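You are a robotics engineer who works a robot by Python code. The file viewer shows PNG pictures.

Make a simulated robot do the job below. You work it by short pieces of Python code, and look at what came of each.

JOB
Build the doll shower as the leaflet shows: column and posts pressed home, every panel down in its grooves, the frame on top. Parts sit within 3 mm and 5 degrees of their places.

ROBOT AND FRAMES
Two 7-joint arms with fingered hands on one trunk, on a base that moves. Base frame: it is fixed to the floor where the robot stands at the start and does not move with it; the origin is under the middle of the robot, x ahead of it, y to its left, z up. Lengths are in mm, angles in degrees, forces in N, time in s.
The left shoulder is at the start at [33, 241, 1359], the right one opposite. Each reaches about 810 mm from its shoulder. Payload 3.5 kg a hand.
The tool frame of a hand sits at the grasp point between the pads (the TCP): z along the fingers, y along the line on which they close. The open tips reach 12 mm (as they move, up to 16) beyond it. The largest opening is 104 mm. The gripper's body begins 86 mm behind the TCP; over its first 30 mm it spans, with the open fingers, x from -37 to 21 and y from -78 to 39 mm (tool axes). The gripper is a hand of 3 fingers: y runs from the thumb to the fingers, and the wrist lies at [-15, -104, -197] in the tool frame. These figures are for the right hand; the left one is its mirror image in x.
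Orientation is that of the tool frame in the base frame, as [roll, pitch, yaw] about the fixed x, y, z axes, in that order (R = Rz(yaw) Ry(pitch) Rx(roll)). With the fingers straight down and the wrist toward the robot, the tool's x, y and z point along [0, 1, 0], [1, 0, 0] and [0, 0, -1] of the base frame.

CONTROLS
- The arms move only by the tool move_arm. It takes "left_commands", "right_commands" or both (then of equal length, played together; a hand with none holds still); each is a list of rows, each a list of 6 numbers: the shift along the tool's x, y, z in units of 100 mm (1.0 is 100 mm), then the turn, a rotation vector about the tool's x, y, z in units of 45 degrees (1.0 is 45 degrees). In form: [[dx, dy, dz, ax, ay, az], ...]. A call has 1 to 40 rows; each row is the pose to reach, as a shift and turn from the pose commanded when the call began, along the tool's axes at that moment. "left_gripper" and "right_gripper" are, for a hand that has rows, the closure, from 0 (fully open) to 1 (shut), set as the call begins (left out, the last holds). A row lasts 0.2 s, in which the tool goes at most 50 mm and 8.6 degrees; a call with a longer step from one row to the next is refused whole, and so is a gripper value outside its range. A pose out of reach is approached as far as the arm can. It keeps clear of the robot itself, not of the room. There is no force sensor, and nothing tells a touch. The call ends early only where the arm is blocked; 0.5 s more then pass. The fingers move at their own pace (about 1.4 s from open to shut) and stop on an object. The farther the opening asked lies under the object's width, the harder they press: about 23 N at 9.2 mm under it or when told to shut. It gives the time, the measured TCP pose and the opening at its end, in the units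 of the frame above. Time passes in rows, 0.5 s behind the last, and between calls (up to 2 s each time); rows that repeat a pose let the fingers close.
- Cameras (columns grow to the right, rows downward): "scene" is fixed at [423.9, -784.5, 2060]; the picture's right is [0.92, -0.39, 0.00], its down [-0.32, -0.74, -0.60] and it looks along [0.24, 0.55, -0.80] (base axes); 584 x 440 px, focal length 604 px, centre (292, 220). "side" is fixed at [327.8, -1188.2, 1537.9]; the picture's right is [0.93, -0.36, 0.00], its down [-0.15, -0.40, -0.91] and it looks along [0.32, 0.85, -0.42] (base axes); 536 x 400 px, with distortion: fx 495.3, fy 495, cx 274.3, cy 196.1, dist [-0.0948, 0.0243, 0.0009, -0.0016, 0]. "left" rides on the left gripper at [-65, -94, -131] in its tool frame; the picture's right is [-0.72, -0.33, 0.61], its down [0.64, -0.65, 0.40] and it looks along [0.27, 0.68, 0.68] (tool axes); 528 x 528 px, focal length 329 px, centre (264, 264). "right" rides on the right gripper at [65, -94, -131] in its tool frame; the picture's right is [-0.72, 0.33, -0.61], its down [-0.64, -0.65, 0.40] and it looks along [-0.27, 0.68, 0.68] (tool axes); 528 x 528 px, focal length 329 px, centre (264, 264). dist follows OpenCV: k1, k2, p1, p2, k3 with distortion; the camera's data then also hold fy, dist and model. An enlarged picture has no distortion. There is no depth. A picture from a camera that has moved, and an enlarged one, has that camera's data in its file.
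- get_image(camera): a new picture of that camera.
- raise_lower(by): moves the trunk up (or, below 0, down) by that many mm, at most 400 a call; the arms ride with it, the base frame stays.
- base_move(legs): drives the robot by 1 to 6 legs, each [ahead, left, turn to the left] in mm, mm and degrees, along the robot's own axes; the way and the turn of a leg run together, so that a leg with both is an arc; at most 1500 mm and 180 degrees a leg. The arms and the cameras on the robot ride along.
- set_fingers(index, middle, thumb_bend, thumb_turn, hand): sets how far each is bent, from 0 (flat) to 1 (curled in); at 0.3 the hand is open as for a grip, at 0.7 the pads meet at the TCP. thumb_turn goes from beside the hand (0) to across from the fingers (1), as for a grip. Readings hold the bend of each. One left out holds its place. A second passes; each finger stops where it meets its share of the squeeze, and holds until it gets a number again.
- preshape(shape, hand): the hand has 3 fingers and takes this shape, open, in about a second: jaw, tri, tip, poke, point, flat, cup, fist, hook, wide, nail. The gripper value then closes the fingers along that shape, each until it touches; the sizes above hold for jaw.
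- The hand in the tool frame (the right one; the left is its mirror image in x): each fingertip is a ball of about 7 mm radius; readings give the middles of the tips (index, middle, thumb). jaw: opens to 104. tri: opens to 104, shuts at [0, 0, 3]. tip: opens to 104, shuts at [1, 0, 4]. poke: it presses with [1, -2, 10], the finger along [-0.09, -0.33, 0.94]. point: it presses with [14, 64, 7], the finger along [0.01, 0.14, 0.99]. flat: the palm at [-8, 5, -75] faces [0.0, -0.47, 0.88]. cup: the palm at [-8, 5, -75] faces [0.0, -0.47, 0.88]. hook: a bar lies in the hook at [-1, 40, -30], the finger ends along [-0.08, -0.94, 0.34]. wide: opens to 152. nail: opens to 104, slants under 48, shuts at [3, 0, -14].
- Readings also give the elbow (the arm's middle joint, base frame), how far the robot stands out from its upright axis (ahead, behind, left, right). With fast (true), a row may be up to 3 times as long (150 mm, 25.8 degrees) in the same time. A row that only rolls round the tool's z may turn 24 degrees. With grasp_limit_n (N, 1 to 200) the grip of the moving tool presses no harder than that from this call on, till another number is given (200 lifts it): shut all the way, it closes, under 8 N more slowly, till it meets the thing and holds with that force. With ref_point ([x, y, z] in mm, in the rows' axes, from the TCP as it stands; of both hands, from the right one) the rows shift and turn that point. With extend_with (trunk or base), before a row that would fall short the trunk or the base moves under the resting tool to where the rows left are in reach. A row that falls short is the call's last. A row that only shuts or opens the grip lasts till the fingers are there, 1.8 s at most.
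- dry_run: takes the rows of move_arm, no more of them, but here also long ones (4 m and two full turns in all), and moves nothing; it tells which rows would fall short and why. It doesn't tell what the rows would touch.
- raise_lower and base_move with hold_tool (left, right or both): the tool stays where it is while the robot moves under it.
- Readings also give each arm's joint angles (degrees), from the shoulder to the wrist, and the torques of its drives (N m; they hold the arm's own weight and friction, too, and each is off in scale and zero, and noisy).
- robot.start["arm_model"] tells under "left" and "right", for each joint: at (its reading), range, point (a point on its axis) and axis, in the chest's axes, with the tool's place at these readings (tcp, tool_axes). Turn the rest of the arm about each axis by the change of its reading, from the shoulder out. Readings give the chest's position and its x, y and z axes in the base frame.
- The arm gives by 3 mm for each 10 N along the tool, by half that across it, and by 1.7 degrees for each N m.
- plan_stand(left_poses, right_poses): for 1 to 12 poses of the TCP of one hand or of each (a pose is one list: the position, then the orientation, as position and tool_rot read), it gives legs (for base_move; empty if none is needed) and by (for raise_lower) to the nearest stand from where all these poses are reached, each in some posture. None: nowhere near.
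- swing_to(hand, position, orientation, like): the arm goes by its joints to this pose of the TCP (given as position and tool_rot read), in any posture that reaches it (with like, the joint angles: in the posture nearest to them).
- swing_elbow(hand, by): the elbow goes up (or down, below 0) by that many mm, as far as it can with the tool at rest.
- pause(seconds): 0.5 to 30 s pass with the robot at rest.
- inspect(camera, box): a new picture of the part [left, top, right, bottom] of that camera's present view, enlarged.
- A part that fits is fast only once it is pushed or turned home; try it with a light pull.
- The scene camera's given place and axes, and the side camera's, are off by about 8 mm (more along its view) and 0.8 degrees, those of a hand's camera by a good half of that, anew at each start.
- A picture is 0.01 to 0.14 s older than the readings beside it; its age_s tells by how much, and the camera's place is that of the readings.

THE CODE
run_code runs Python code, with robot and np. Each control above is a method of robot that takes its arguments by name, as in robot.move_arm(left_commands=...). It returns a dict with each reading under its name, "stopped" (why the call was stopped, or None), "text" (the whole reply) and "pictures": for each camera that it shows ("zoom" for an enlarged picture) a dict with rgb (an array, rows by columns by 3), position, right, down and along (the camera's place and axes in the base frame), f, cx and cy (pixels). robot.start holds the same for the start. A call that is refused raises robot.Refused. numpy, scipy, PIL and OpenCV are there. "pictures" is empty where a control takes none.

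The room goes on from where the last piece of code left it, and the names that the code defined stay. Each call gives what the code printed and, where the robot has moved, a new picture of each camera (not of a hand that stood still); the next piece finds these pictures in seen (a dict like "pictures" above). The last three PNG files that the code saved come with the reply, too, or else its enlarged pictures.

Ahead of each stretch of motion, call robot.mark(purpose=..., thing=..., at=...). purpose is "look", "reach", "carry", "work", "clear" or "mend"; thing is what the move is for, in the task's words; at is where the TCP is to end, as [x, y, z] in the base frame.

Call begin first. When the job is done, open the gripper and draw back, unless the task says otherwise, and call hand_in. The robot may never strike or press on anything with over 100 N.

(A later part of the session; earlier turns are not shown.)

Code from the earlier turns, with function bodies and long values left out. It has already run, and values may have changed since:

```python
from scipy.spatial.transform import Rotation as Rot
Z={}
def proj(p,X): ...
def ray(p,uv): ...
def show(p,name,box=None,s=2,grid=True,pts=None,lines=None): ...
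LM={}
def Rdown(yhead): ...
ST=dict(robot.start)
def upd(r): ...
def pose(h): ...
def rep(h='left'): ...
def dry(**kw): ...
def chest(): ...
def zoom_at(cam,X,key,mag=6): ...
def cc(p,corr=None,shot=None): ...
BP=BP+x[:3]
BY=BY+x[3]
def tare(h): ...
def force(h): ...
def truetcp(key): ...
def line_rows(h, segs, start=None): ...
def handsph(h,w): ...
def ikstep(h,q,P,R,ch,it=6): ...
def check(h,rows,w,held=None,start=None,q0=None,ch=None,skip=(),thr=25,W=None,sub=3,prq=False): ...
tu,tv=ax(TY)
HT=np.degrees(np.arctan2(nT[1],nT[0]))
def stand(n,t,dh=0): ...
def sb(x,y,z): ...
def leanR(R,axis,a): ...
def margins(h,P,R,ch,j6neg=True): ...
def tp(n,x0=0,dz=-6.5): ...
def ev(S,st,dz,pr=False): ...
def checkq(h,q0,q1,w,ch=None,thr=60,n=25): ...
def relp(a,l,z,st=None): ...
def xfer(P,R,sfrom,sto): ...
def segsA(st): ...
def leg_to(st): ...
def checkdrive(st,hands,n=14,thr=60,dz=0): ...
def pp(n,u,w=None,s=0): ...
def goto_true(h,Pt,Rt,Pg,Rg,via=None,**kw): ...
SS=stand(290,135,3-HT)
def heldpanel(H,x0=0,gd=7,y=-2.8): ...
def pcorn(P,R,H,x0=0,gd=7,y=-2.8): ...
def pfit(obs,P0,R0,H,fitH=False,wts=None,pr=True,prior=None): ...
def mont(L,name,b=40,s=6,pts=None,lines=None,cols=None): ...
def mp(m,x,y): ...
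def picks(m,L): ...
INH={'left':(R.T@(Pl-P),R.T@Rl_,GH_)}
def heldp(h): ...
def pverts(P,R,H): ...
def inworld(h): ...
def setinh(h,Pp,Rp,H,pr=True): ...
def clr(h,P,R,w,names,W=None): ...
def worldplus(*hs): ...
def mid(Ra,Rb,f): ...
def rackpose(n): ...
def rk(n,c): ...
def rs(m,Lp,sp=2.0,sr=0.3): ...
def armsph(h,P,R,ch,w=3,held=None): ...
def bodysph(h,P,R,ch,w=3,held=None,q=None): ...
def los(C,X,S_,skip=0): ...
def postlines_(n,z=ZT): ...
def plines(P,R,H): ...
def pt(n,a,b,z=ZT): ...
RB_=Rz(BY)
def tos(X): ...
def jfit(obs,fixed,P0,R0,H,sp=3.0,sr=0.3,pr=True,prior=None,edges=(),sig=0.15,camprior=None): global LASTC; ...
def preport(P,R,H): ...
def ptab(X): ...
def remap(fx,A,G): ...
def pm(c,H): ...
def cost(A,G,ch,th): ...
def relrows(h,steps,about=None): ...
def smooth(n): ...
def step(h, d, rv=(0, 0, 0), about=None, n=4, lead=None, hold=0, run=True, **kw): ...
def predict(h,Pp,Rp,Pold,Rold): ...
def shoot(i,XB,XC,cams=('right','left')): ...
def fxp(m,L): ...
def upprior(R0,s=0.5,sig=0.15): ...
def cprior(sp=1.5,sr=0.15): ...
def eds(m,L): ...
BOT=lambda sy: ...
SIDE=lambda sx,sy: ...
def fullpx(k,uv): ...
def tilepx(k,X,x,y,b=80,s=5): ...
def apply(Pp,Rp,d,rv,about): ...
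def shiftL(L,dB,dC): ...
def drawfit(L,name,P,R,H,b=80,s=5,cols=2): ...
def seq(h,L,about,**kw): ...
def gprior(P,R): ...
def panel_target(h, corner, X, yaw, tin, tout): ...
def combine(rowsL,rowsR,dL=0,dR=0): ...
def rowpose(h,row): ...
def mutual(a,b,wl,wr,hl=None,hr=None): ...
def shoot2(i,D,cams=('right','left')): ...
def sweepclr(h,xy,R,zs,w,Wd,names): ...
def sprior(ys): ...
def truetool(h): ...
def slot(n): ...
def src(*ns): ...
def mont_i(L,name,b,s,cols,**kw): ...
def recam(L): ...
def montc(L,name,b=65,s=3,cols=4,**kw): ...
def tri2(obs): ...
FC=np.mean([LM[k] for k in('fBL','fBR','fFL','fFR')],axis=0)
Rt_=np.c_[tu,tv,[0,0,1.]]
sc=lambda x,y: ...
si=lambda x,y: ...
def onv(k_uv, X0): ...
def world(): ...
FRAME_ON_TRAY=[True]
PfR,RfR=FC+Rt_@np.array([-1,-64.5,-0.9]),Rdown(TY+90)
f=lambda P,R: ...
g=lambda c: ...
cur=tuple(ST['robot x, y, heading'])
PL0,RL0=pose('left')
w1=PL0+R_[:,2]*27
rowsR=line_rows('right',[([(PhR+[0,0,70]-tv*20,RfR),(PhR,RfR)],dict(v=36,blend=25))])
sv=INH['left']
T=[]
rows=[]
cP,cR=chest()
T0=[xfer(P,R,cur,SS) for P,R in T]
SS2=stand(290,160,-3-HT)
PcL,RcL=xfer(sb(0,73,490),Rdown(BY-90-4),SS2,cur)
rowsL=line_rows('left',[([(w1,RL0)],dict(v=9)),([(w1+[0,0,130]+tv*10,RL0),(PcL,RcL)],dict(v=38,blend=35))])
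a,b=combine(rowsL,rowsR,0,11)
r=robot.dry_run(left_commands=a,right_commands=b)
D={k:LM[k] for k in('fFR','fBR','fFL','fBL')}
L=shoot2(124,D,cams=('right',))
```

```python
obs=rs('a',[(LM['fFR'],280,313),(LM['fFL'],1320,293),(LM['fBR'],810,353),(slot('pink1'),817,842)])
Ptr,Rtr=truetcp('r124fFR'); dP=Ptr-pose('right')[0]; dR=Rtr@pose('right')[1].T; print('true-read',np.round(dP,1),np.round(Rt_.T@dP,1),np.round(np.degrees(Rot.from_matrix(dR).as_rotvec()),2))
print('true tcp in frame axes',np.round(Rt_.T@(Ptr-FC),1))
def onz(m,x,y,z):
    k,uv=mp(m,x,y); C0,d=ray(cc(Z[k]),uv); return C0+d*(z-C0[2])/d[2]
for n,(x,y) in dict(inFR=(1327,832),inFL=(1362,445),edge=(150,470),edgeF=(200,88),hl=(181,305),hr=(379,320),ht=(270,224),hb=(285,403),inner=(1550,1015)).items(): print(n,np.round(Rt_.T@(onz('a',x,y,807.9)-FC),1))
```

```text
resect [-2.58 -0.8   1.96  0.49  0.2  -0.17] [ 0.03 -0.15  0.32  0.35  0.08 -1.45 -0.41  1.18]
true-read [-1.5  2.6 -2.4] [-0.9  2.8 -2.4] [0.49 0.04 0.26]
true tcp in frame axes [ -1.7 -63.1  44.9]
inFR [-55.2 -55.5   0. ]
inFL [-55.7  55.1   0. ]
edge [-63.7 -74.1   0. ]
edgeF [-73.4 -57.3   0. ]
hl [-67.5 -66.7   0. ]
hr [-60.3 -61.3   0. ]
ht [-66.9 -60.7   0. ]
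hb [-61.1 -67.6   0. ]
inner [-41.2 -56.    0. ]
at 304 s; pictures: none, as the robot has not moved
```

```python
PfR=FC+Rt_@np.array([-1,-64.5,-1.1]); Pcmd=PfR-dP; Rcmd=dR.T@RfR
rows=line_rows('right',[([(Pcmd,Rcmd)],dict(v=13))]); print(len(rows))
robot.mark(purpose='reach',thing='top frame',at=[float(v) for v in np.round(PfR)])
upd(robot.move_arm(right_commands=rows)); err=pose('right')[0]-Pcmd; print(err); rep('right')
D={k:LM[k] for k in('fFR','fFL')}; D['s']=slot('pink1'); D['t']=FC+Rt_@np.array([-1,-80,-4]); D['f']=FC+Rt_@np.array([-3,-48,-4]); D['b']=FC+Rt_@np.array([70,-73,-4])
L=shoot2(125,D,cams=('right',))
mont(L,'/tmp/a.png',b=260,s=1,cols=3,pts=list(D.values()))
zoom_at('side',FC+Rt_@np.array([0,-64,0]),'si125',6); show(Z['si125'],'/tmp/b.png',s=2,grid=False)
```

```text
7
[0.25 0.9  0.23]
t 305.3 right [792.9, -249.9, 809.4] [-179.3, -0.1, -166.7] w 30.4 
  q [74.1, 19.1, -104.3, 86.9, 84.1, -33.9, -24.1] tq [11.14, 0.59, 5.19, 2.28, 0.12, 0.57, -0.04] elbow [798.2, -600.4, 1120.5] 
  tips [[5.3, 23.7, 4.2], [-11.1, 22.8, 4.1], [-0.2, -24.4, 2.8]] base [405.4, -382.6, 14.6] chest [440.1, -372.1, 1237.3] [0.1002, 0.0262, 0.9946]
at 305 s; pictures: scene, right, side, a.png, b.png
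```

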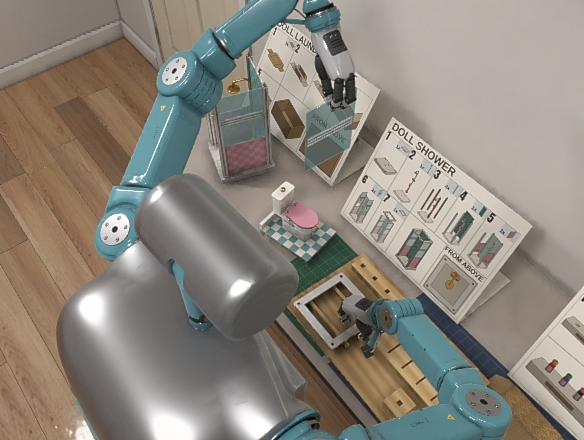

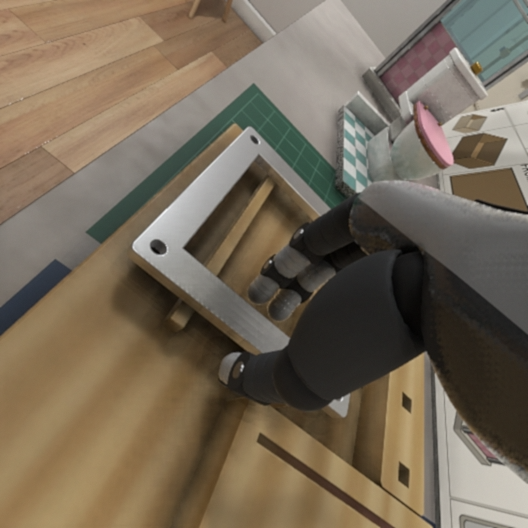

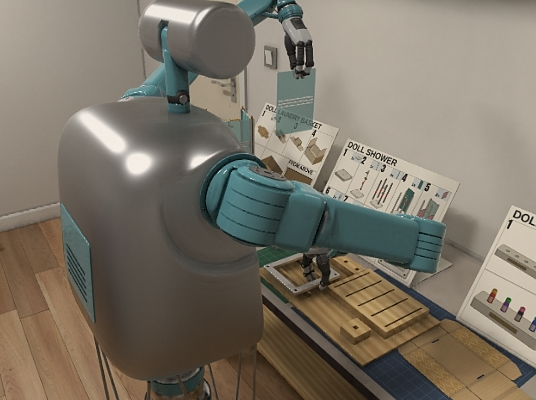

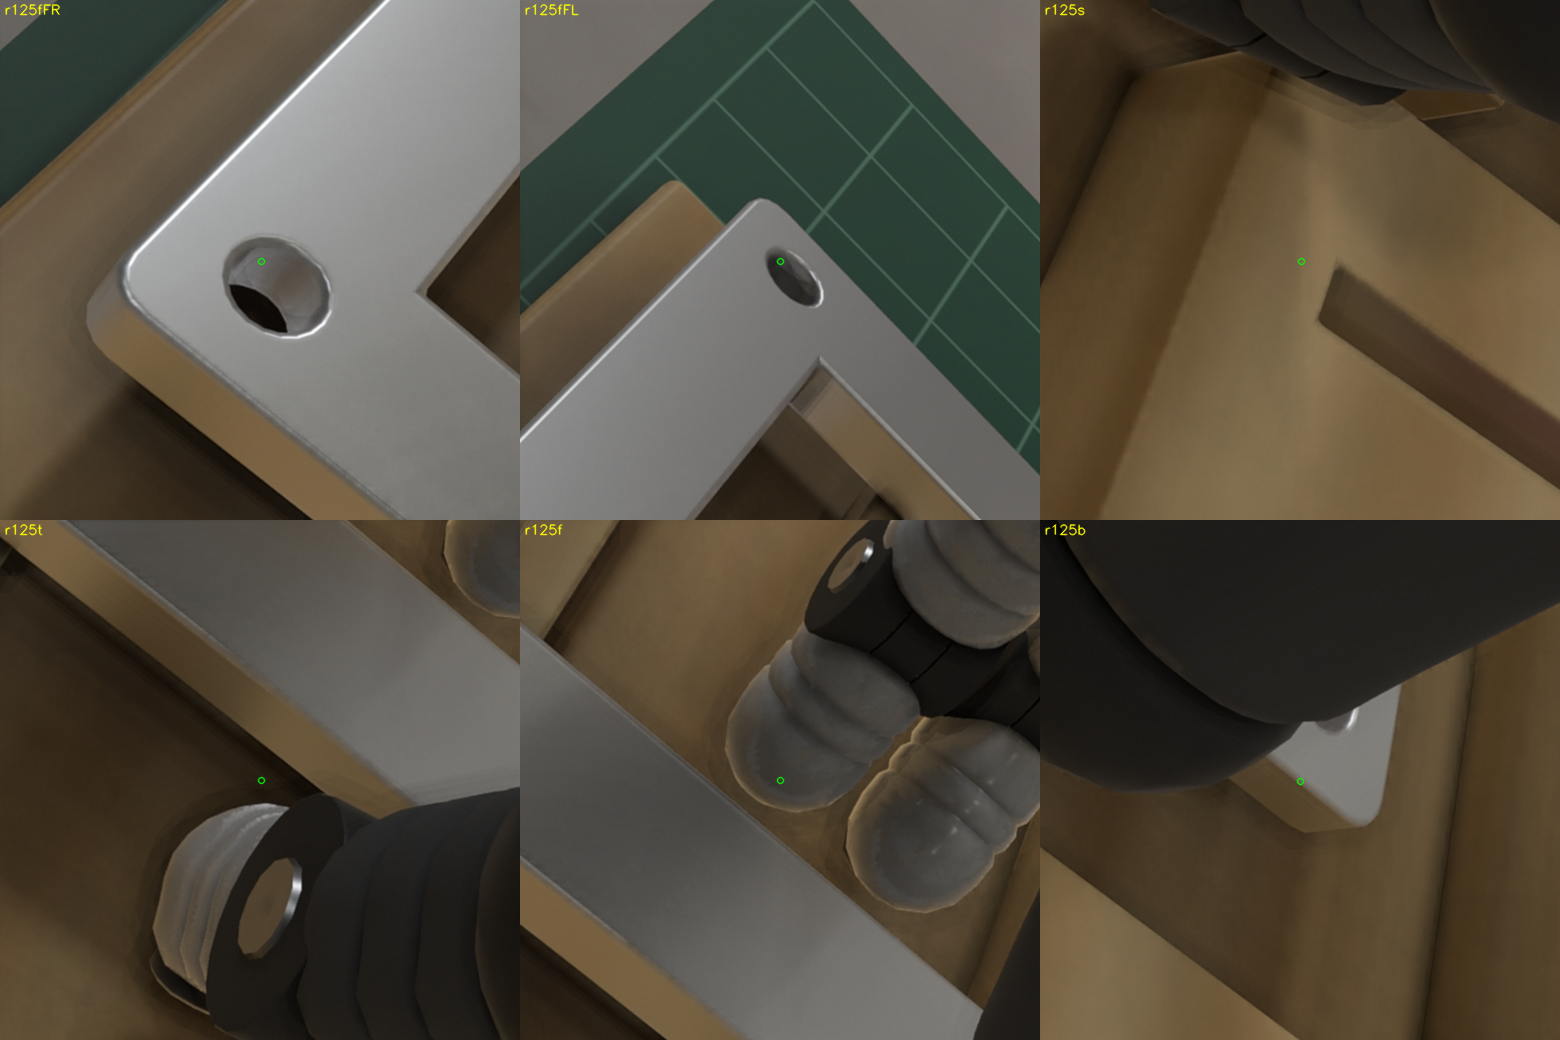

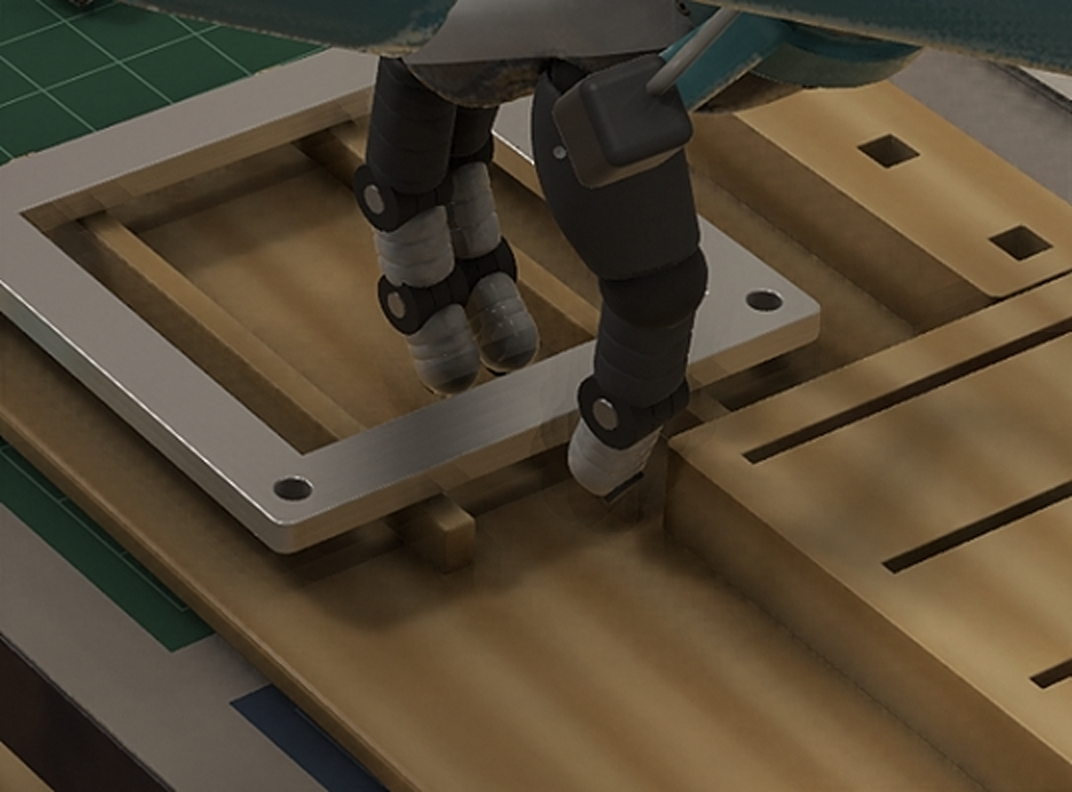

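```python
obs=rs('a',[(LM['fFR'],278,287),(LM['fFL'],795,277),(slot('pink1'),1328,291),(FC+Rt_@np.array([-55.3,-55.5,0]),416,292)])
Ptr,Rtr=truetcp('r125fFR'); print('true tcp in frame axes',np.round(Rt_.T@(Ptr-FC),1))
for t in ST['right_fingertips']: print(' tip',np.round(Rt_.T@(Ptr+Rtr@np.array(t)-FC),1))
for n,uv,uv2 in [('index',(795,745),(448,362)),('middle',(921,840),(508,340))]:
    print(n,np.round(Rt_.T@(tri2([mp('a',*uv),('si125',(uv2[0]/2,uv2[1]/2))])-FC),1))
print('hole check',np.round(Rt_.T@(tri2([mp('a',278,287),('si125',(293/2,488/2))])-FC),1))
for t in ST['right_fingertips']: print(np.round(2*np.ravel(proj(cc(Z['si125']),Ptr+Rtr@np.array(t)))))
```

```text
resect [-0.82 -1.37  0.7   0.17 -0.29  0.23] [ 0.06 -0.04  0.27 -0.02 -0.15 -0.04 -0.17  0.09]
true tcp in frame axes [ -1.2 -64.2   0.3]
 tip [ -6.6 -40.5  -4. ]
 tip [  9.8 -41.3  -4. ]
 tip [ -0.9 -88.6  -2.4]
index [ -7.1 -43.9  -1.8]
middle [  9.4 -43.1  -2.3]
hole check [-64.  -64.2   0.4]
[443. 365.]
[505. 343.]
[601. 460.]
at 305 s; pictures: none, as the robot has not moved
```

```python
upd(robot.move_arm(right_commands=[[0,0,0.013,0,0,0]]*4,right_gripper=1.0,grasp_limit_n=30)); rep('right'); print(ST['left_gripper_width'],ST['left_fingertips'])
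L=shoot2(126,D,cams=('right',))
mont(L,'/tmp/a.png',b=260,s=1,cols=3,pts=list(D.values()))
zoom_at('side',FC+Rt_@np.array([0,-64,0]),'si126',6); show(Z['si126'],'/tmp/b.png',s=2,grid=False)
```

```text
t 306.6 right [792.4, -250.7, 806.5] [-179.3, -0.1, -166.7] w 12.7 
  q [73.8, 19.2, -104.4, 86.8, 84.0, -33.7, -24.2] tq [11.46, 0.76, 5.64, 2.28, 0.23, 0.63, -0.05] elbow [800.3, -601.3, 1119.6] 
  tips [[4.6, 13.0, 3.2], [-10.9, 14.3, 4.6], [0.1, -14.5, 3.0]] base [405.4, -382.6, 14.6] chest [440.1, -372.1, 1237.2] [0.1002, 0.0262, 0.9946]
0.0 [[-5.7, 7.4, 4.1], [10.6, 7.3, 4.1], [0.2, -6.5, 3.4]]
at 307 s; pictures: scene, right, side, a.png, b.png
```

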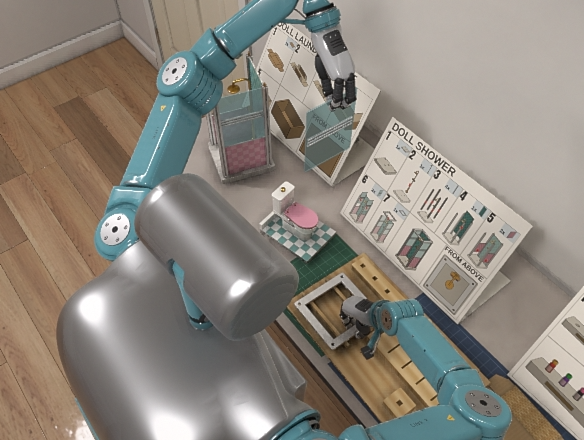

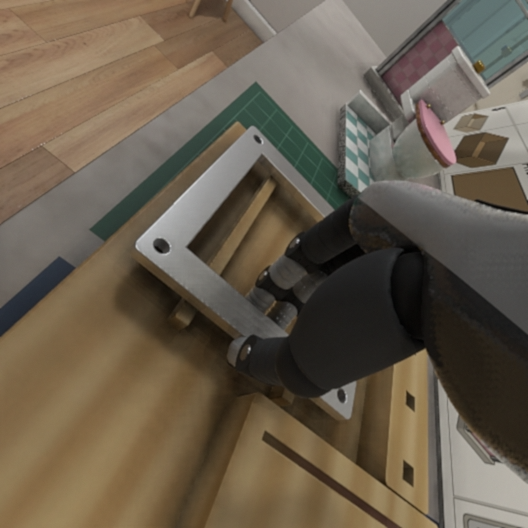

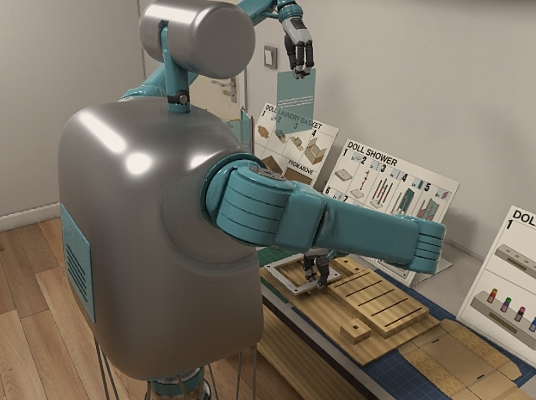

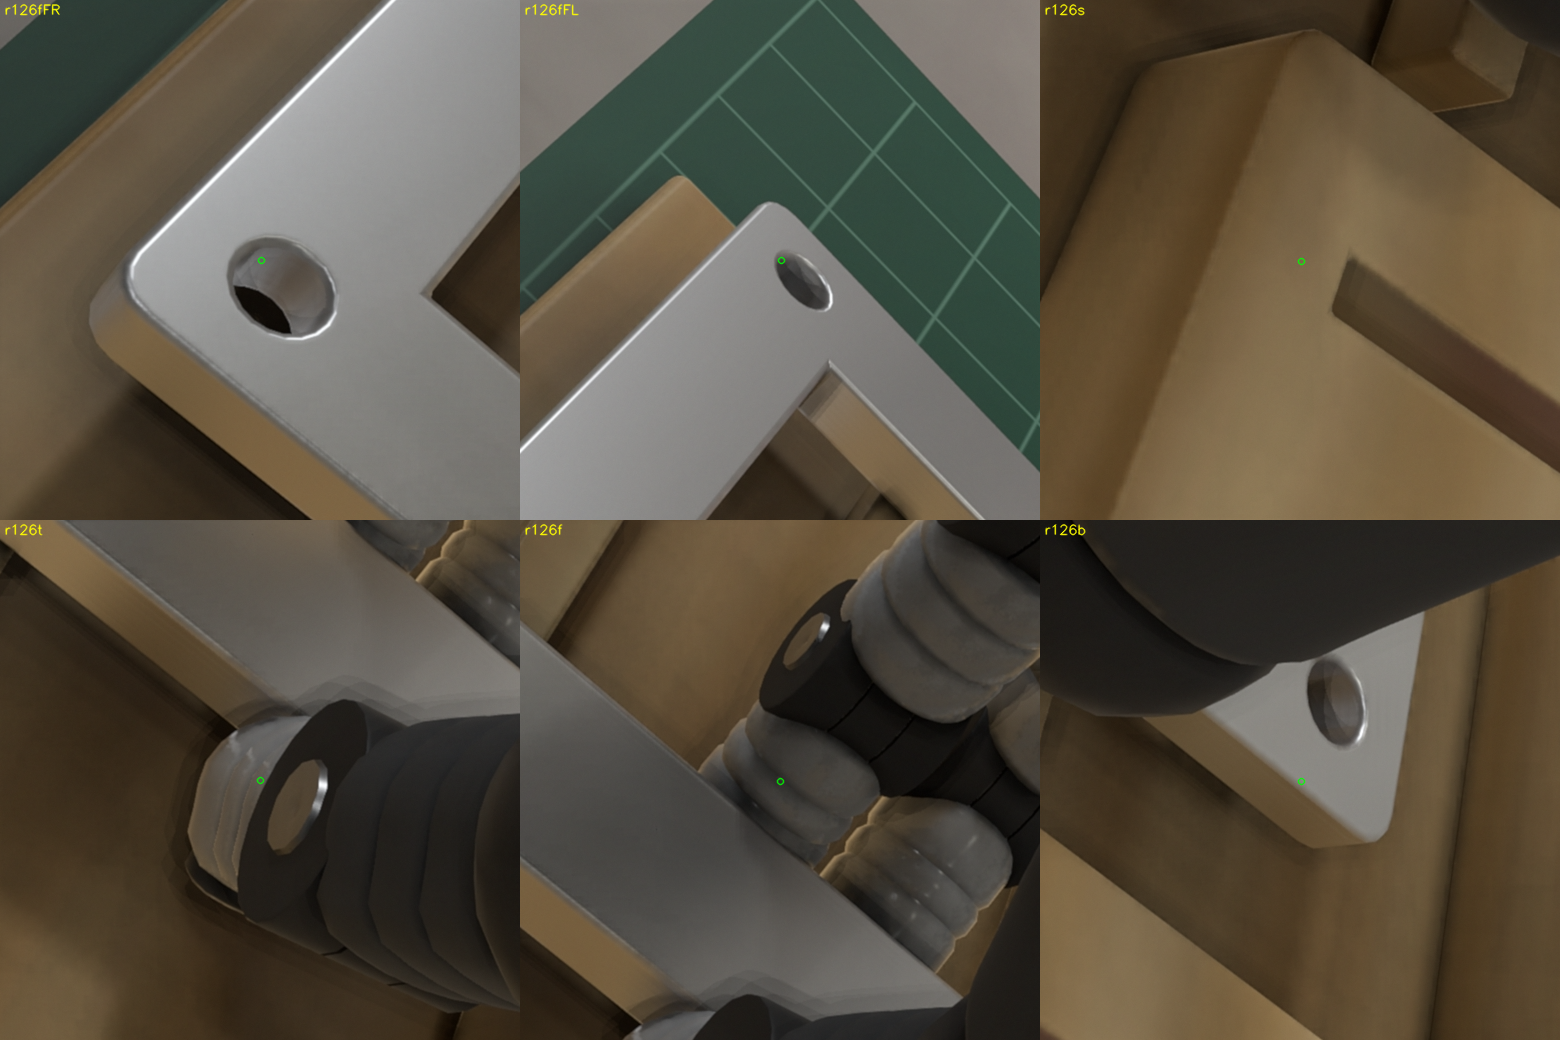

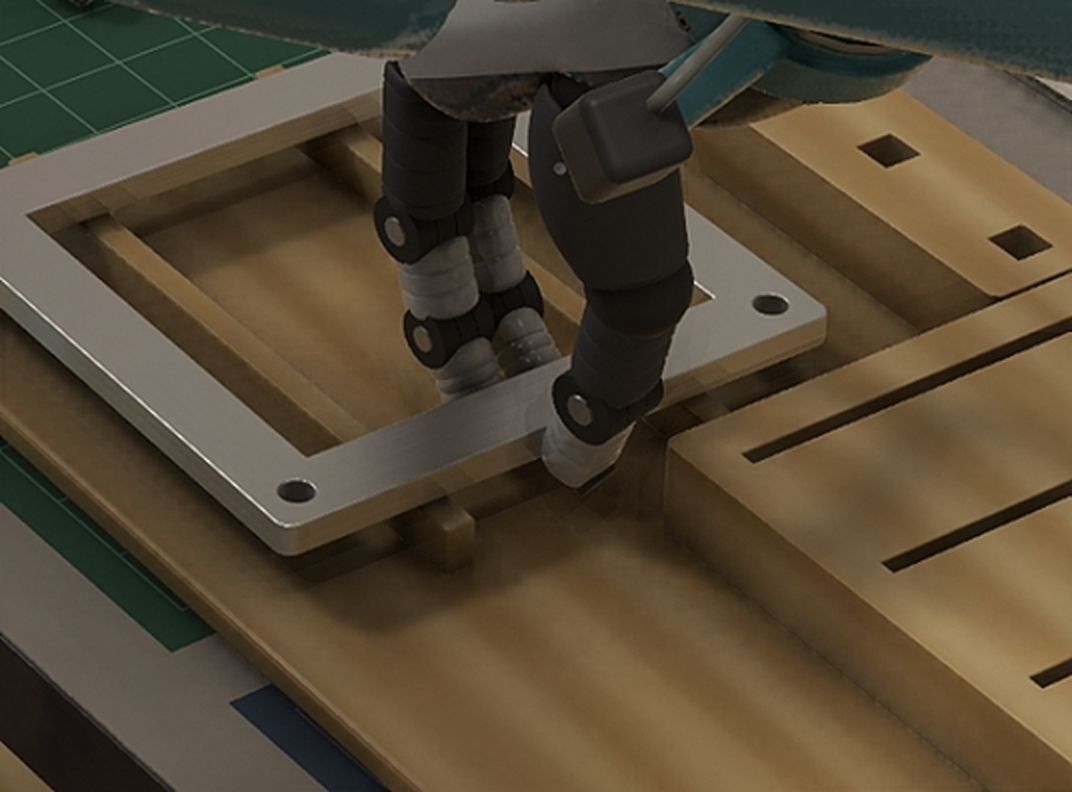

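```python
tare('right'); P,R=pose('right')
robot.mark(purpose='carry',thing='top frame',at=[float(v) for v in np.round(sb(0,-64.5,287))])
rows=line_rows('right',[([(P+[0,0,30],R)],dict(v=8))]); upd(robot.move_arm(right_commands=rows)); rep('right'); force('right')
D2={k:LM[k]+[0,0,30] for k in('fFR','fFL','fBR')}; D2['t']=D['t']+[0,0,30]; D2['f']=D['f']+[0,0,30]; D2['s']=slot('pink1')
L=shoot2(127,D2,cams=('right',))
mont(L,'/tmp/a.png',b=260,s=1,cols=3,pts=list(D2.values()))
zoom_at('side',FC+Rt_@np.array([0,0,20]),'si127',5); show(Z['si127'],'/tmp/b.png',s=2,grid=False)
```

```text
t 308.2 right [792.4, -249.9, 837.1] [-179.2, -0.1, -166.7] w 11.5 
  q [76.9, 20.6, -103.1, 91.1, 83.5, -36.5, -20.7] tq [12.01, 0.96, 6.24, 2.53, 0.35, 0.61, -0.01] elbow [804.5, -609.2, 1135.7] 
  tips [[7.3, 12.5, 4.3], [-9.6, 14.4, 4.7], [0.1, -14.5, 3.0]] base [405.4, -382.6, 14.6] chest [440.1, -372.1, 1237.3] [0.1003, 0.0263, 0.9946]
  force on the world ~ [-0.2 -1.1  2.4] res [-0.1  0.   0.1 -0.   0.  -0.   0. ]
at 308 s; pictures: scene, right, side, a.png, b.png
```

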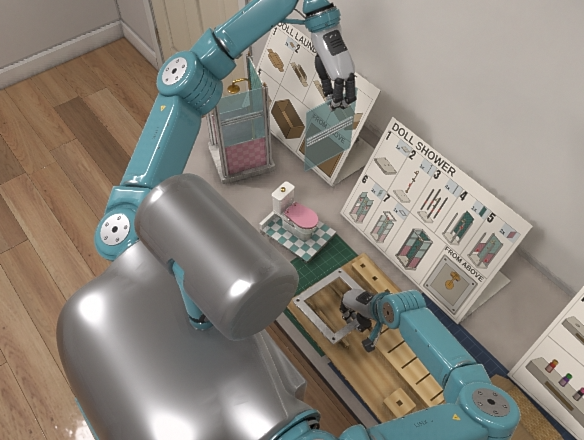

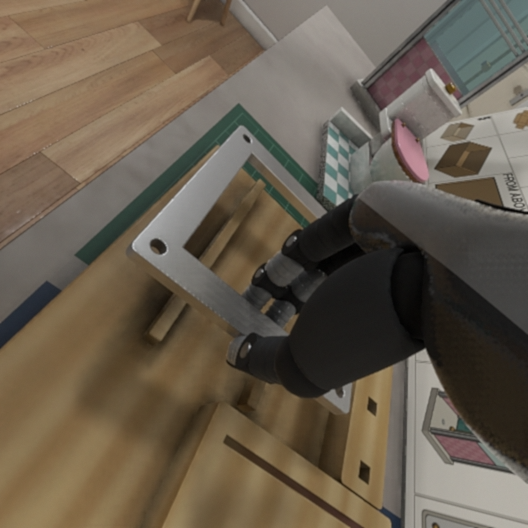

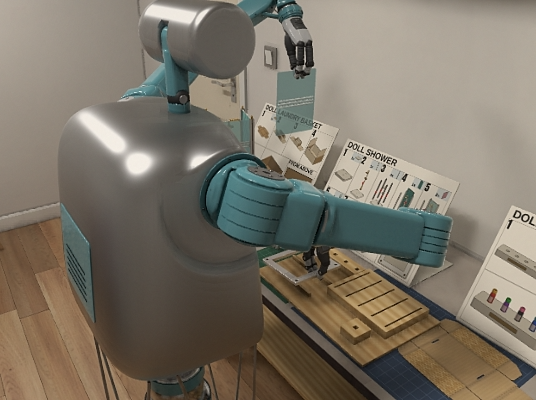

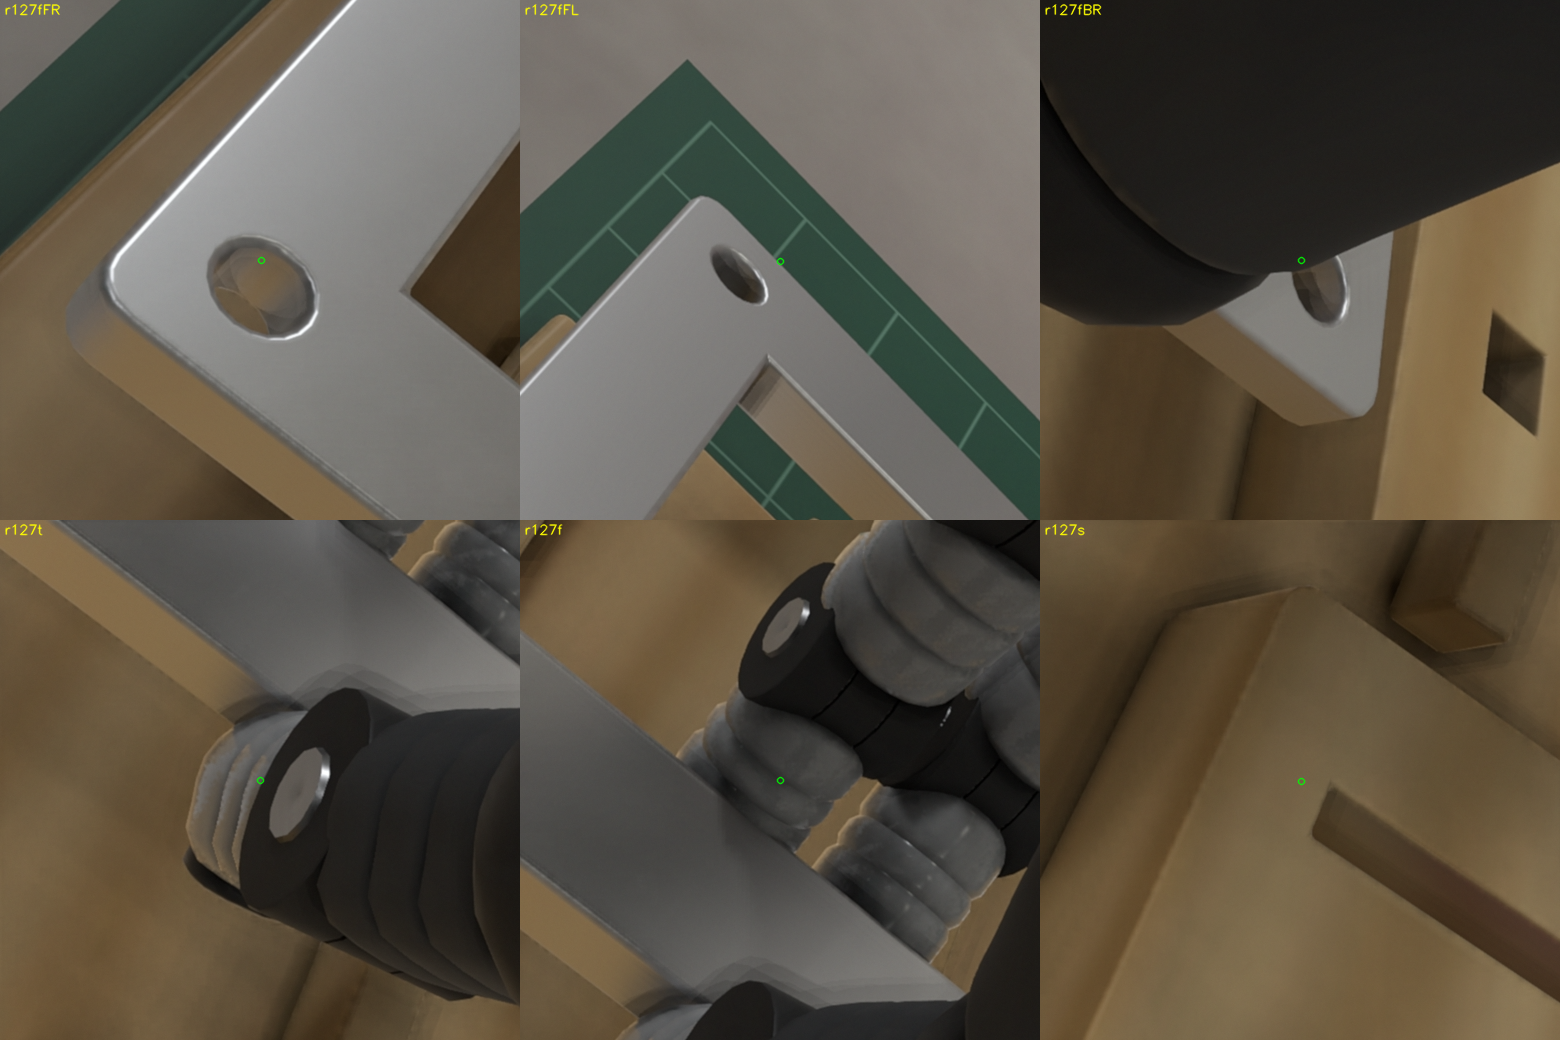

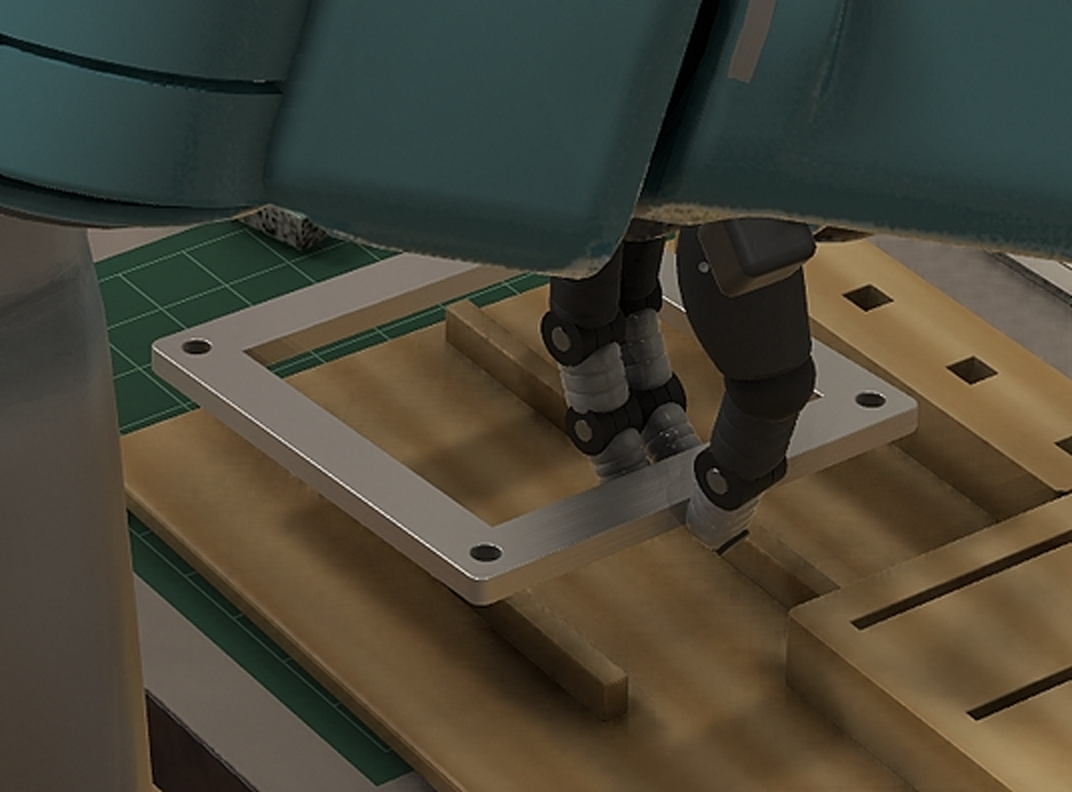

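```python
FRAME_ON_TRAY[0]=False
hD,hC,hA,hB=(-64.,-64.,0.),(64.,-64.,0.),(-64.,64.,0.),(64.,64.,0.); iD,iA,iC,iB=(-55.3,-55.4,0.),(-55.3,55.4,0.),(55.3,-55.4,0.),(55.3,55.4,0.)
o=picks('a',[(hD,264,287),(iD,400,291),(hA,740,274),(iA,768,355),(hC,1321,287)])
Pf,Rf,_=pfit(o,FC+[0,0,30],Rt_,0)
def setfr(Pf,Rf):
    P,R=pose('right'); INH['frame']=(R.T@(Pf-P),R.T@Rf); Rn=np.diag([-1,1,-1.])
    print('frame in tool',np.round(INH['frame'][0],1),'rot',np.round(np.degrees(Rot.from_matrix(Rn@INH['frame'][1]).as_rotvec()),2))
def heldf():
    o_,Ri=INH['frame']; Q=[]
    for t in np.linspace(-69,69,13):
        for s in(-69,-60,60,69): Q+=[(t,s,-4),(s,t,-4)]
    return np.array([list(o_+Ri@np.array(q))+[4.5] for q in Q])
def frworld(): P,R=pose('right'); return P+R@INH['frame'][0],R@INH['frame'][1]
setfr(Pf,Rf); print('tilt',np.round(np.degrees(Rt_.T@Rf[:,2]),2))
# line of sight from the right camera past the frame, for some watch poses
hs,_=handsph('right',12); S_all=np.r_[hs,heldf()]
for x,y,z,yw in [(-60,-165,375,55),(-60,-165,345,55),(-40,-150,345,70),(-10,-130,345,90),(-30,-140,345,80),(-80,-150,350,50),(-90,-140,350,40),(-50,-150,340,60),(0,-110,335,90)]:
    P,R=sb(x,y,z),Rdown(BY+yw); C=P+R@np.array([65,-94,-131.]); Sw=np.c_[P+S_all[:,:3]@R.T,S_all[:,3]]
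    T_={'A':sb(-62,64,282),'B':sb(62,64,280),'f':sb(-66,77,312),'b':sb(52,68,302)}
    cam=R@np.array([[-0.72,0.33,-0.61],[-0.64,-0.65,0.40],[-0.27,0.68,0.68]]).T
    uv={k:np.round(264+329*(cam.T@(X-C))[:2]/(cam.T@(X-C))[2]) for k,X in T_.items()}
    print((x,y,z,yw),{k:los(C,X,Sw,30) for k,X in T_.items()},'max y of frame',round(max(tos(q)[1] for q in Sw[:,:3])),'dist',round(np.linalg.norm(T_['B']-C)),uv['A'],uv['f'])
```

```text
res [[-0.26, -0.02], [0.28, 0.02], [-0.14, -0.05], [0.16, 0.07], [-0.02, -0.02]] H 0.0
frame in tool [ 0.  62.2 -1.8] rot [-2.48  1.59  1.35]
tilt [ 1.63  3.31 57.18]
(-60, -165, 375, 55) {'A': 25, 'B': 0, 'f': 25, 'b': 0} max y of frame -18 dist 419 [170. 126.] [179.  92.]
(-60, -165, 345, 55) {'A': 25, 'B': 5, 'f': 25, 'b': 16} max y of frame -18 dist 404 [183. 104.] [194.  66.]
(-40, -150, 345, 70) {'A': 10, 'B': -1, 'f': 20, 'b': 11} max y of frame -4 dist 394 [218. 132.] [233. 100.]
(-10, -130, 345, 90) {'A': 1, 'B': -5, 'f': 7, 'b': -8} max y of frame 3 dist 374 [250. 163.] [270. 136.]
(-30, -140, 345, 80) {'A': -1, 'B': -2, 'f': 7, 'b': 1} max y of frame 0 dist 387 [240. 152.] [257. 122.]
(-80, -150, 350, 50) {'A': 25, 'B': 3, 'f': 25, 'b': 12} max y of frame -5 dist 405 [183. 119.] [192.  82.]
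(-90, -140, 350, 40) {'A': 25, 'B': -2, 'f': 25, 'b': 10} max y of frame -3 dist 396 [156. 116.] [162.  75.]
(-50, -150, 340, 60) {'A': 25, 'B': 3, 'f': 25, 'b': 15} max y of frame -3 dist 390 [195. 115.] [208.  78.]
(0, -110, 335, 90) {'A': -1, 'B': -5, 'f': 7, 'b': -8} max y of frame 23 dist 350 [241. 159.] [262. 129.]
at 308 s; pictures: none, as the robot has not moved
```

```python
res=[]
camM=np.array([[-0.72,0.33,-0.61],[-0.64,-0.65,0.40],[-0.27,0.68,0.68]]).T
T_={'A':sb(-62,64,282),'B':sb(62,64,280),'f':sb(-66,77,312),'b':sb(52,68,302)}
for x in range(-120,41,20):
  for y in range(-190,-79,15):
    for z in (340,360,385):
      for yw in range(0,101,10):
        P,R=sb(x,y,z),Rdown(BY+yw); C=P+R@np.array([65,-94,-131.]); Sw=np.c_[P+S_all[:,:3]@R.T,S_all[:,3]]
        if ((Sw[:,:3]-BP)@RB_)[:,1].max()>-5: continue
        cam=R@camM; uv=np.array([264+329*(cam.T@(X-C))[:2]/(cam.T@(X-C))[2] for X in T_.values()])
        if uv.min()<25 or uv.max()>500: continue
        m=min(los(C,X,Sw,45) for X in T_.values())
        res.append((m,round(np.linalg.norm(T_['B']-C)),x,y,z,yw))
res.sort(key=lambda r:-min(r[0],16)*8+r[1]*0.5); print(res[:14])
```

```text
[(41, 346, -120, -85, 340, 0), (36, 347, -100, -100, 340, 10), (41, 350, -120, -100, 340, 0), (41, 353, -100, -115, 340, 10), (40, 357, -120, -85, 360, 0), (36, 357, -80, -130, 340, 20), (32, 359, -100, -100, 360, 10), (30, 362, -40, -145, 360, 30), (17, 362, -20, -145, 360, 40), (34, 363, -120, -100, 340, 10), (27, 363, -60, -145, 340, 30), (40, 364, -100, -115, 360, 10), (41, 368, -120, -115, 340, 10), (32, 368, -80, -130, 360, 20)]
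at 308 s; pictures: none, as the robot has not moved
```

```python
cur=tuple(ST['robot x, y, heading']); PR0,RR0=pose('right')
PcR,RcR=xfer(sb(-45,-148,358),Rdown(BY+32),SS2,cur); print(PcR)
rowsR=line_rows('right',[([(PR0+[0,0,90],mid(RR0,RcR,0.2)),(PcR,RcR)],dict(v=27,w=5,blend=25))]); print(len(rowsR))
check('right',rowsR,12,heldf(),thr=40,prq=True,W=worldplus('left'))
a,b=combine([[0.]*6],rowsR); mutual(a,b,2,12,heldp('left'),heldf())
r=robot.dry_run(right_commands=rowsR); print(r['text'][:60]); assert 'every row is in reach' in r['text']
upd(robot.move_arm(right_commands=rowsR)); rep('right')
Pf,Rf=frworld(); L=shoot2(128,{'D':Pf+Rf@hD,'A':Pf+Rf@hA,'C':Pf+Rf@hC},cams=('right',))
Pg_,Rg_,Hg=inworld('left'); L+=shoot2(128,{'tf':Pg_+Rg_@[-60,0,Hg],'bf':Pg_+Rg_@[-60,0,0],'bb':Pg_+Rg_@[60,0,0],'tb':Pg_+Rg_@[60,0,Hg]},cams=('left',))
mont(L,'/tmp/a.png',b=200,s=1,cols=4,pts=[Pf+Rf@np.array(q) for q in(hD,hA,hC,iD,iA)]+list(pverts(Pg_,Rg_,Hg)))
```

```text
[ 835.15 -241.02 1158.35]
16
    3 [ 792. -250.  882.] [  82.   23. -102.   99.   77.  -39.   -5.] el [ 813. -618. 1159.] err 0.0
    6 [ 798. -249.  954.] [ 89.  25. -97. 108.  70. -47.  17.] el [ 819. -628. 1195.] err 0.0
    9 [ 810. -246. 1024.] [ 96.  25. -92. 112.  69. -57.  36.] el [ 822. -627. 1233.] err 0.0
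    12 [ 823. -244. 1093.] [104.  23. -88. 112.  71. -67.  50.] el [ 820. -617. 1275.] err 0.0
    15 [ 834. -241. 1153.] [111.  20. -84. 108.  75. -76.  59.] el [ 813. -603. 1313.] err 0.0
    16 [ 835. -241. 1158.] [111.  20. -84. 107.  76. -77.  60.] el [ 812. -601. 1317.] err 0.0
check 16 rows: rack/thumb 23@1, rail1/held 27@1, rail-1/held 29@1, rack/held 31@1, block/held 33@1, rail1/finger 34@1, tray/held 35@1, rail-1/finger 37@1, tray/finger 38@1, tray/thumb 39@1, rack/finger 40@1 | q end [111.  20. -84. 107.  76. -77.  60.] err 0.0
gap between arms [261, 251, 236, 220, 207, 186, 162, 138, 117, 98, 82, 70, 64, 66, 69, 71]
every row is in reach
right fingertips at the last pose, as 
t 311.9 right [836.8, -242.3, 1159.6] [-179.8, -0.1, 135.7] w 11.6 
  q [112.6, 20.2, -84.7, 107.1, 76.8, -76.0, 59.9] tq [12.09, 2.07, 6.7, -0.76, -0.48, 0.46, -0.08] elbow [811.4, -600.5, 1320.7] 
  tips [[4.3, 13.3, 4.5], [-10.1, 13.1, 3.8], [1.8, -14.0, 2.2]] base [405.4, -382.6, 14.6] chest [440.9, -371.1, 1235.9] [0.1015, 0.0266, 0.9945]
at 312 s; pictures: scene, right, side, a.png
```

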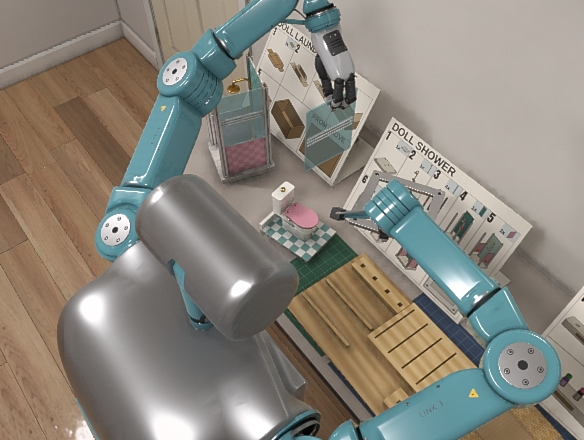

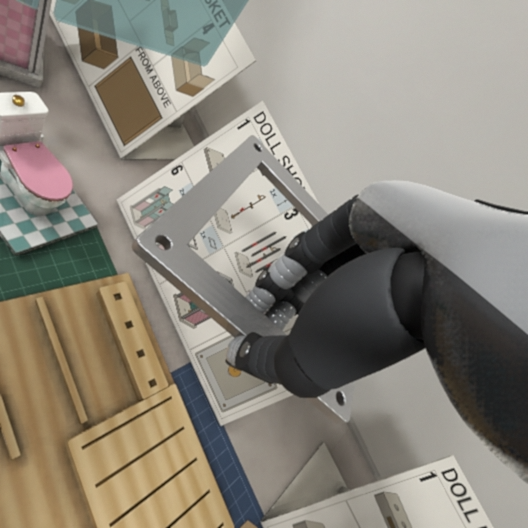

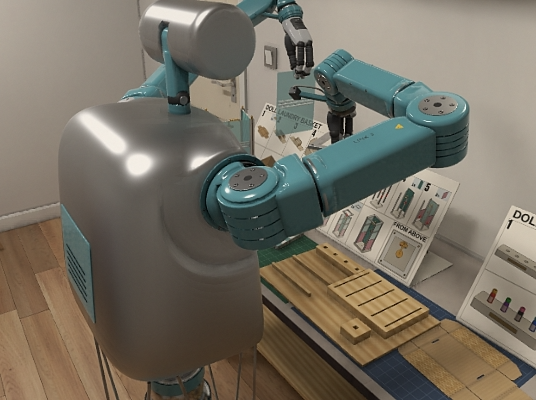

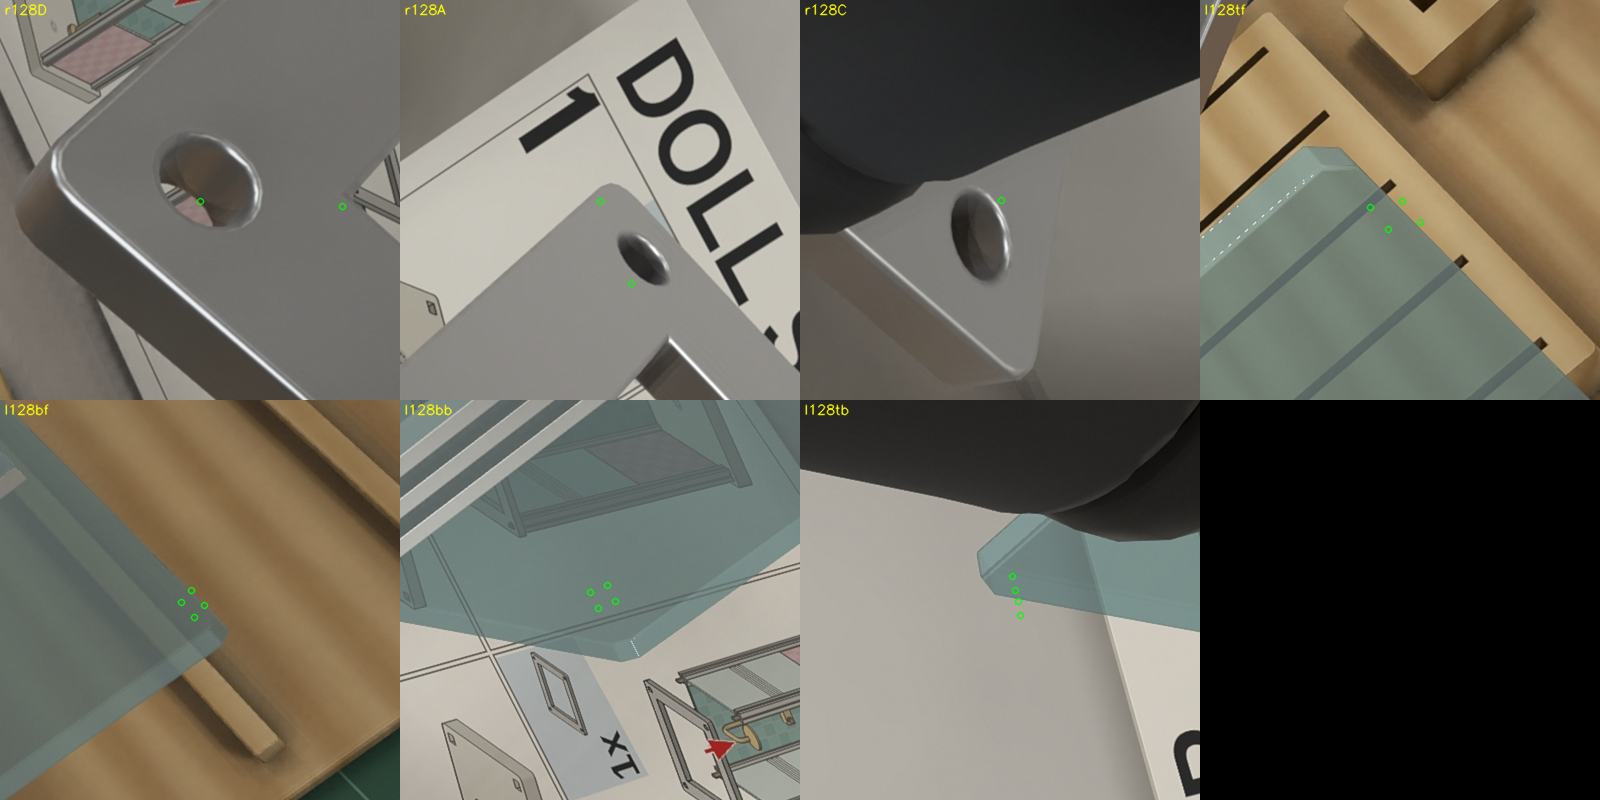

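```python
o=picks('a',[(hD,208,180),(iD,344,195),(hA,644,259),(iA,670,337),(hC,981,235)])
Pf,Rf,_=pfit(o,*frworld(),0); setfr(Pf,Rf)
oL=picks('a',[((-1,-1,'t','e'),1305,146),((-1,-1,'t','s'),1338,148),((-1,1,'t','e'),1326,172),((-1,1,'t','s'),1362,174),((-1,1,'b','s'),227,633),((-1,1,'b','e'),218,646),((1,1,'b','e'),640,657),((1,1,'b','s'),622,662),((1,-1,'t','e'),977,552),((1,1,'t','e'),981,577),((1,1,'t','s'),994,593)])
P_,R_,H_=pfit(oL,*inworld('left')); setinh('left',P_,R_,167.)
checkdrive(SS2,{'left':(2,heldp('left')),'right':(12,heldf())},n=28,thr=70)
```

```text
res [[-0.14, 0.03], [0.16, -0.03], [0.01, 0.05], [-0.01, -0.05], [-0.01, -0.0]] H 0.0
frame in tool [-3.9 62.9  1. ] rot [-2.41  0.05 -2.74]
res [[0.12, 0.54], [0.1, -0.07], [-0.21, 0.02], [-0.44, -0.61], [0.33, -0.15], [0.32, -0.11], [-0.54, -0.01], [-0.41, 0.18], [0.53, 0.1], [0.54, 0.06], [-0.4, 0.05]] H 167.0
in tool: bottom [ -0.87  -2.26 156.64] top [ -0.08   1.95 -10.31] rot [1.45 0.25 1.76]
drive [-104.7  628.7  -17.6] {('left', 'pegC'): (40, 19), ('left', 'postC'): (52, 18), ('left', 'pegD'): (44, 19), ('left', 'glassR'): (56, 19), ('left', 'postD'): (54, 19), ('left', 'green'): (55, 26), ('left', 'neck'): (66, 22), ('right', 'pegC'): (54, 27), ('left', 'pegA'): (41, 26), ('left', 'pegB'): (40, 26), ('right', 'postC'): (66, 26), ('left', 'postA'): (53, 27), ('left', 'postB'): (52, 26), ('right', 'pegD'): (60, 27), ('right', 'green'): (69, 27)}
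at 312 s; pictures: none, as the robot has not moved
```

```python
robot.mark(purpose='carry',thing='second glass side panel',at=[float(v) for v in np.round(sb(0,73,490))])
upd(robot.base_move(legs=[leg_to(SS2)])); rep('left'); rep('right')
print(np.round(tos(pose('left')[0]),1),np.round(tos(pose('right')[0]),1))
Pp,Rp,H=inworld('left'); preport(Pp,Rp,H)
L=shoot2(129,{'A':sb(-64,64,282),'B':sb(64,64,282),'f':Pp+Rp@[-60,0,0],'b':Pp+Rp@[60,0,0]},cams=('left','right'))
mont(L,'/tmp/a.png',b=100,s=2,cols=4)
```

```text
t 315.8 left [743.5, 467.3, 1290.1] [179.9, 0.0, -7.1] w 0.0 
  q [118.6, 37.4, -76.9, 55.0, 127.4, -106.9, -58.7] tq [13.68, -1.98, 5.07, 0.09, 0.77, 0.31, 0.06] elbow [545.4, 634.5, 1339.0] 
  tips [[-5.7, 6.4, 3.1], [10.6, 7.3, 4.1], [0.2, -6.5, 3.4]] base [233.7, 241.6, -2.6] chest [270.7, 242.8, 1235.9] [0.1044, -0.0046, 0.9945]
t 315.8 right [686.8, 246.8, 1158.7] [-179.9, -0.1, 118.6] w 11.8 
  q [112.5, 20.2, -84.7, 107.1, 76.8, -75.9, 59.8] tq [11.69, 1.85, 5.96, -0.87, -0.56, 0.36, 0.01] elbow [555.3, -88.8, 1318.7] 
  tips [[4.3, 13.3, 4.5], [-9.8, 14.3, 3.7], [-1.0, -14.3, 3.4]] base [233.7, 241.6, -2.6] chest [270.7, 242.8, 1235.9] [0.1044, -0.0046, 0.9945]
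[ -7.2  87.2 489.7] [ -49.8 -136.4  358.3]
  corner -1 bottom [-67.88  91.05 333.34] top [-67.33  87.09 500.3 ]
  corner 1 bottom [ 52.06  87.48 332.86] top [ 52.61  83.52 499.82]
  up [ 0.19 -1.36] yaw -1.71
at 316 s; pictures: scene, right, left, side, a.png
```

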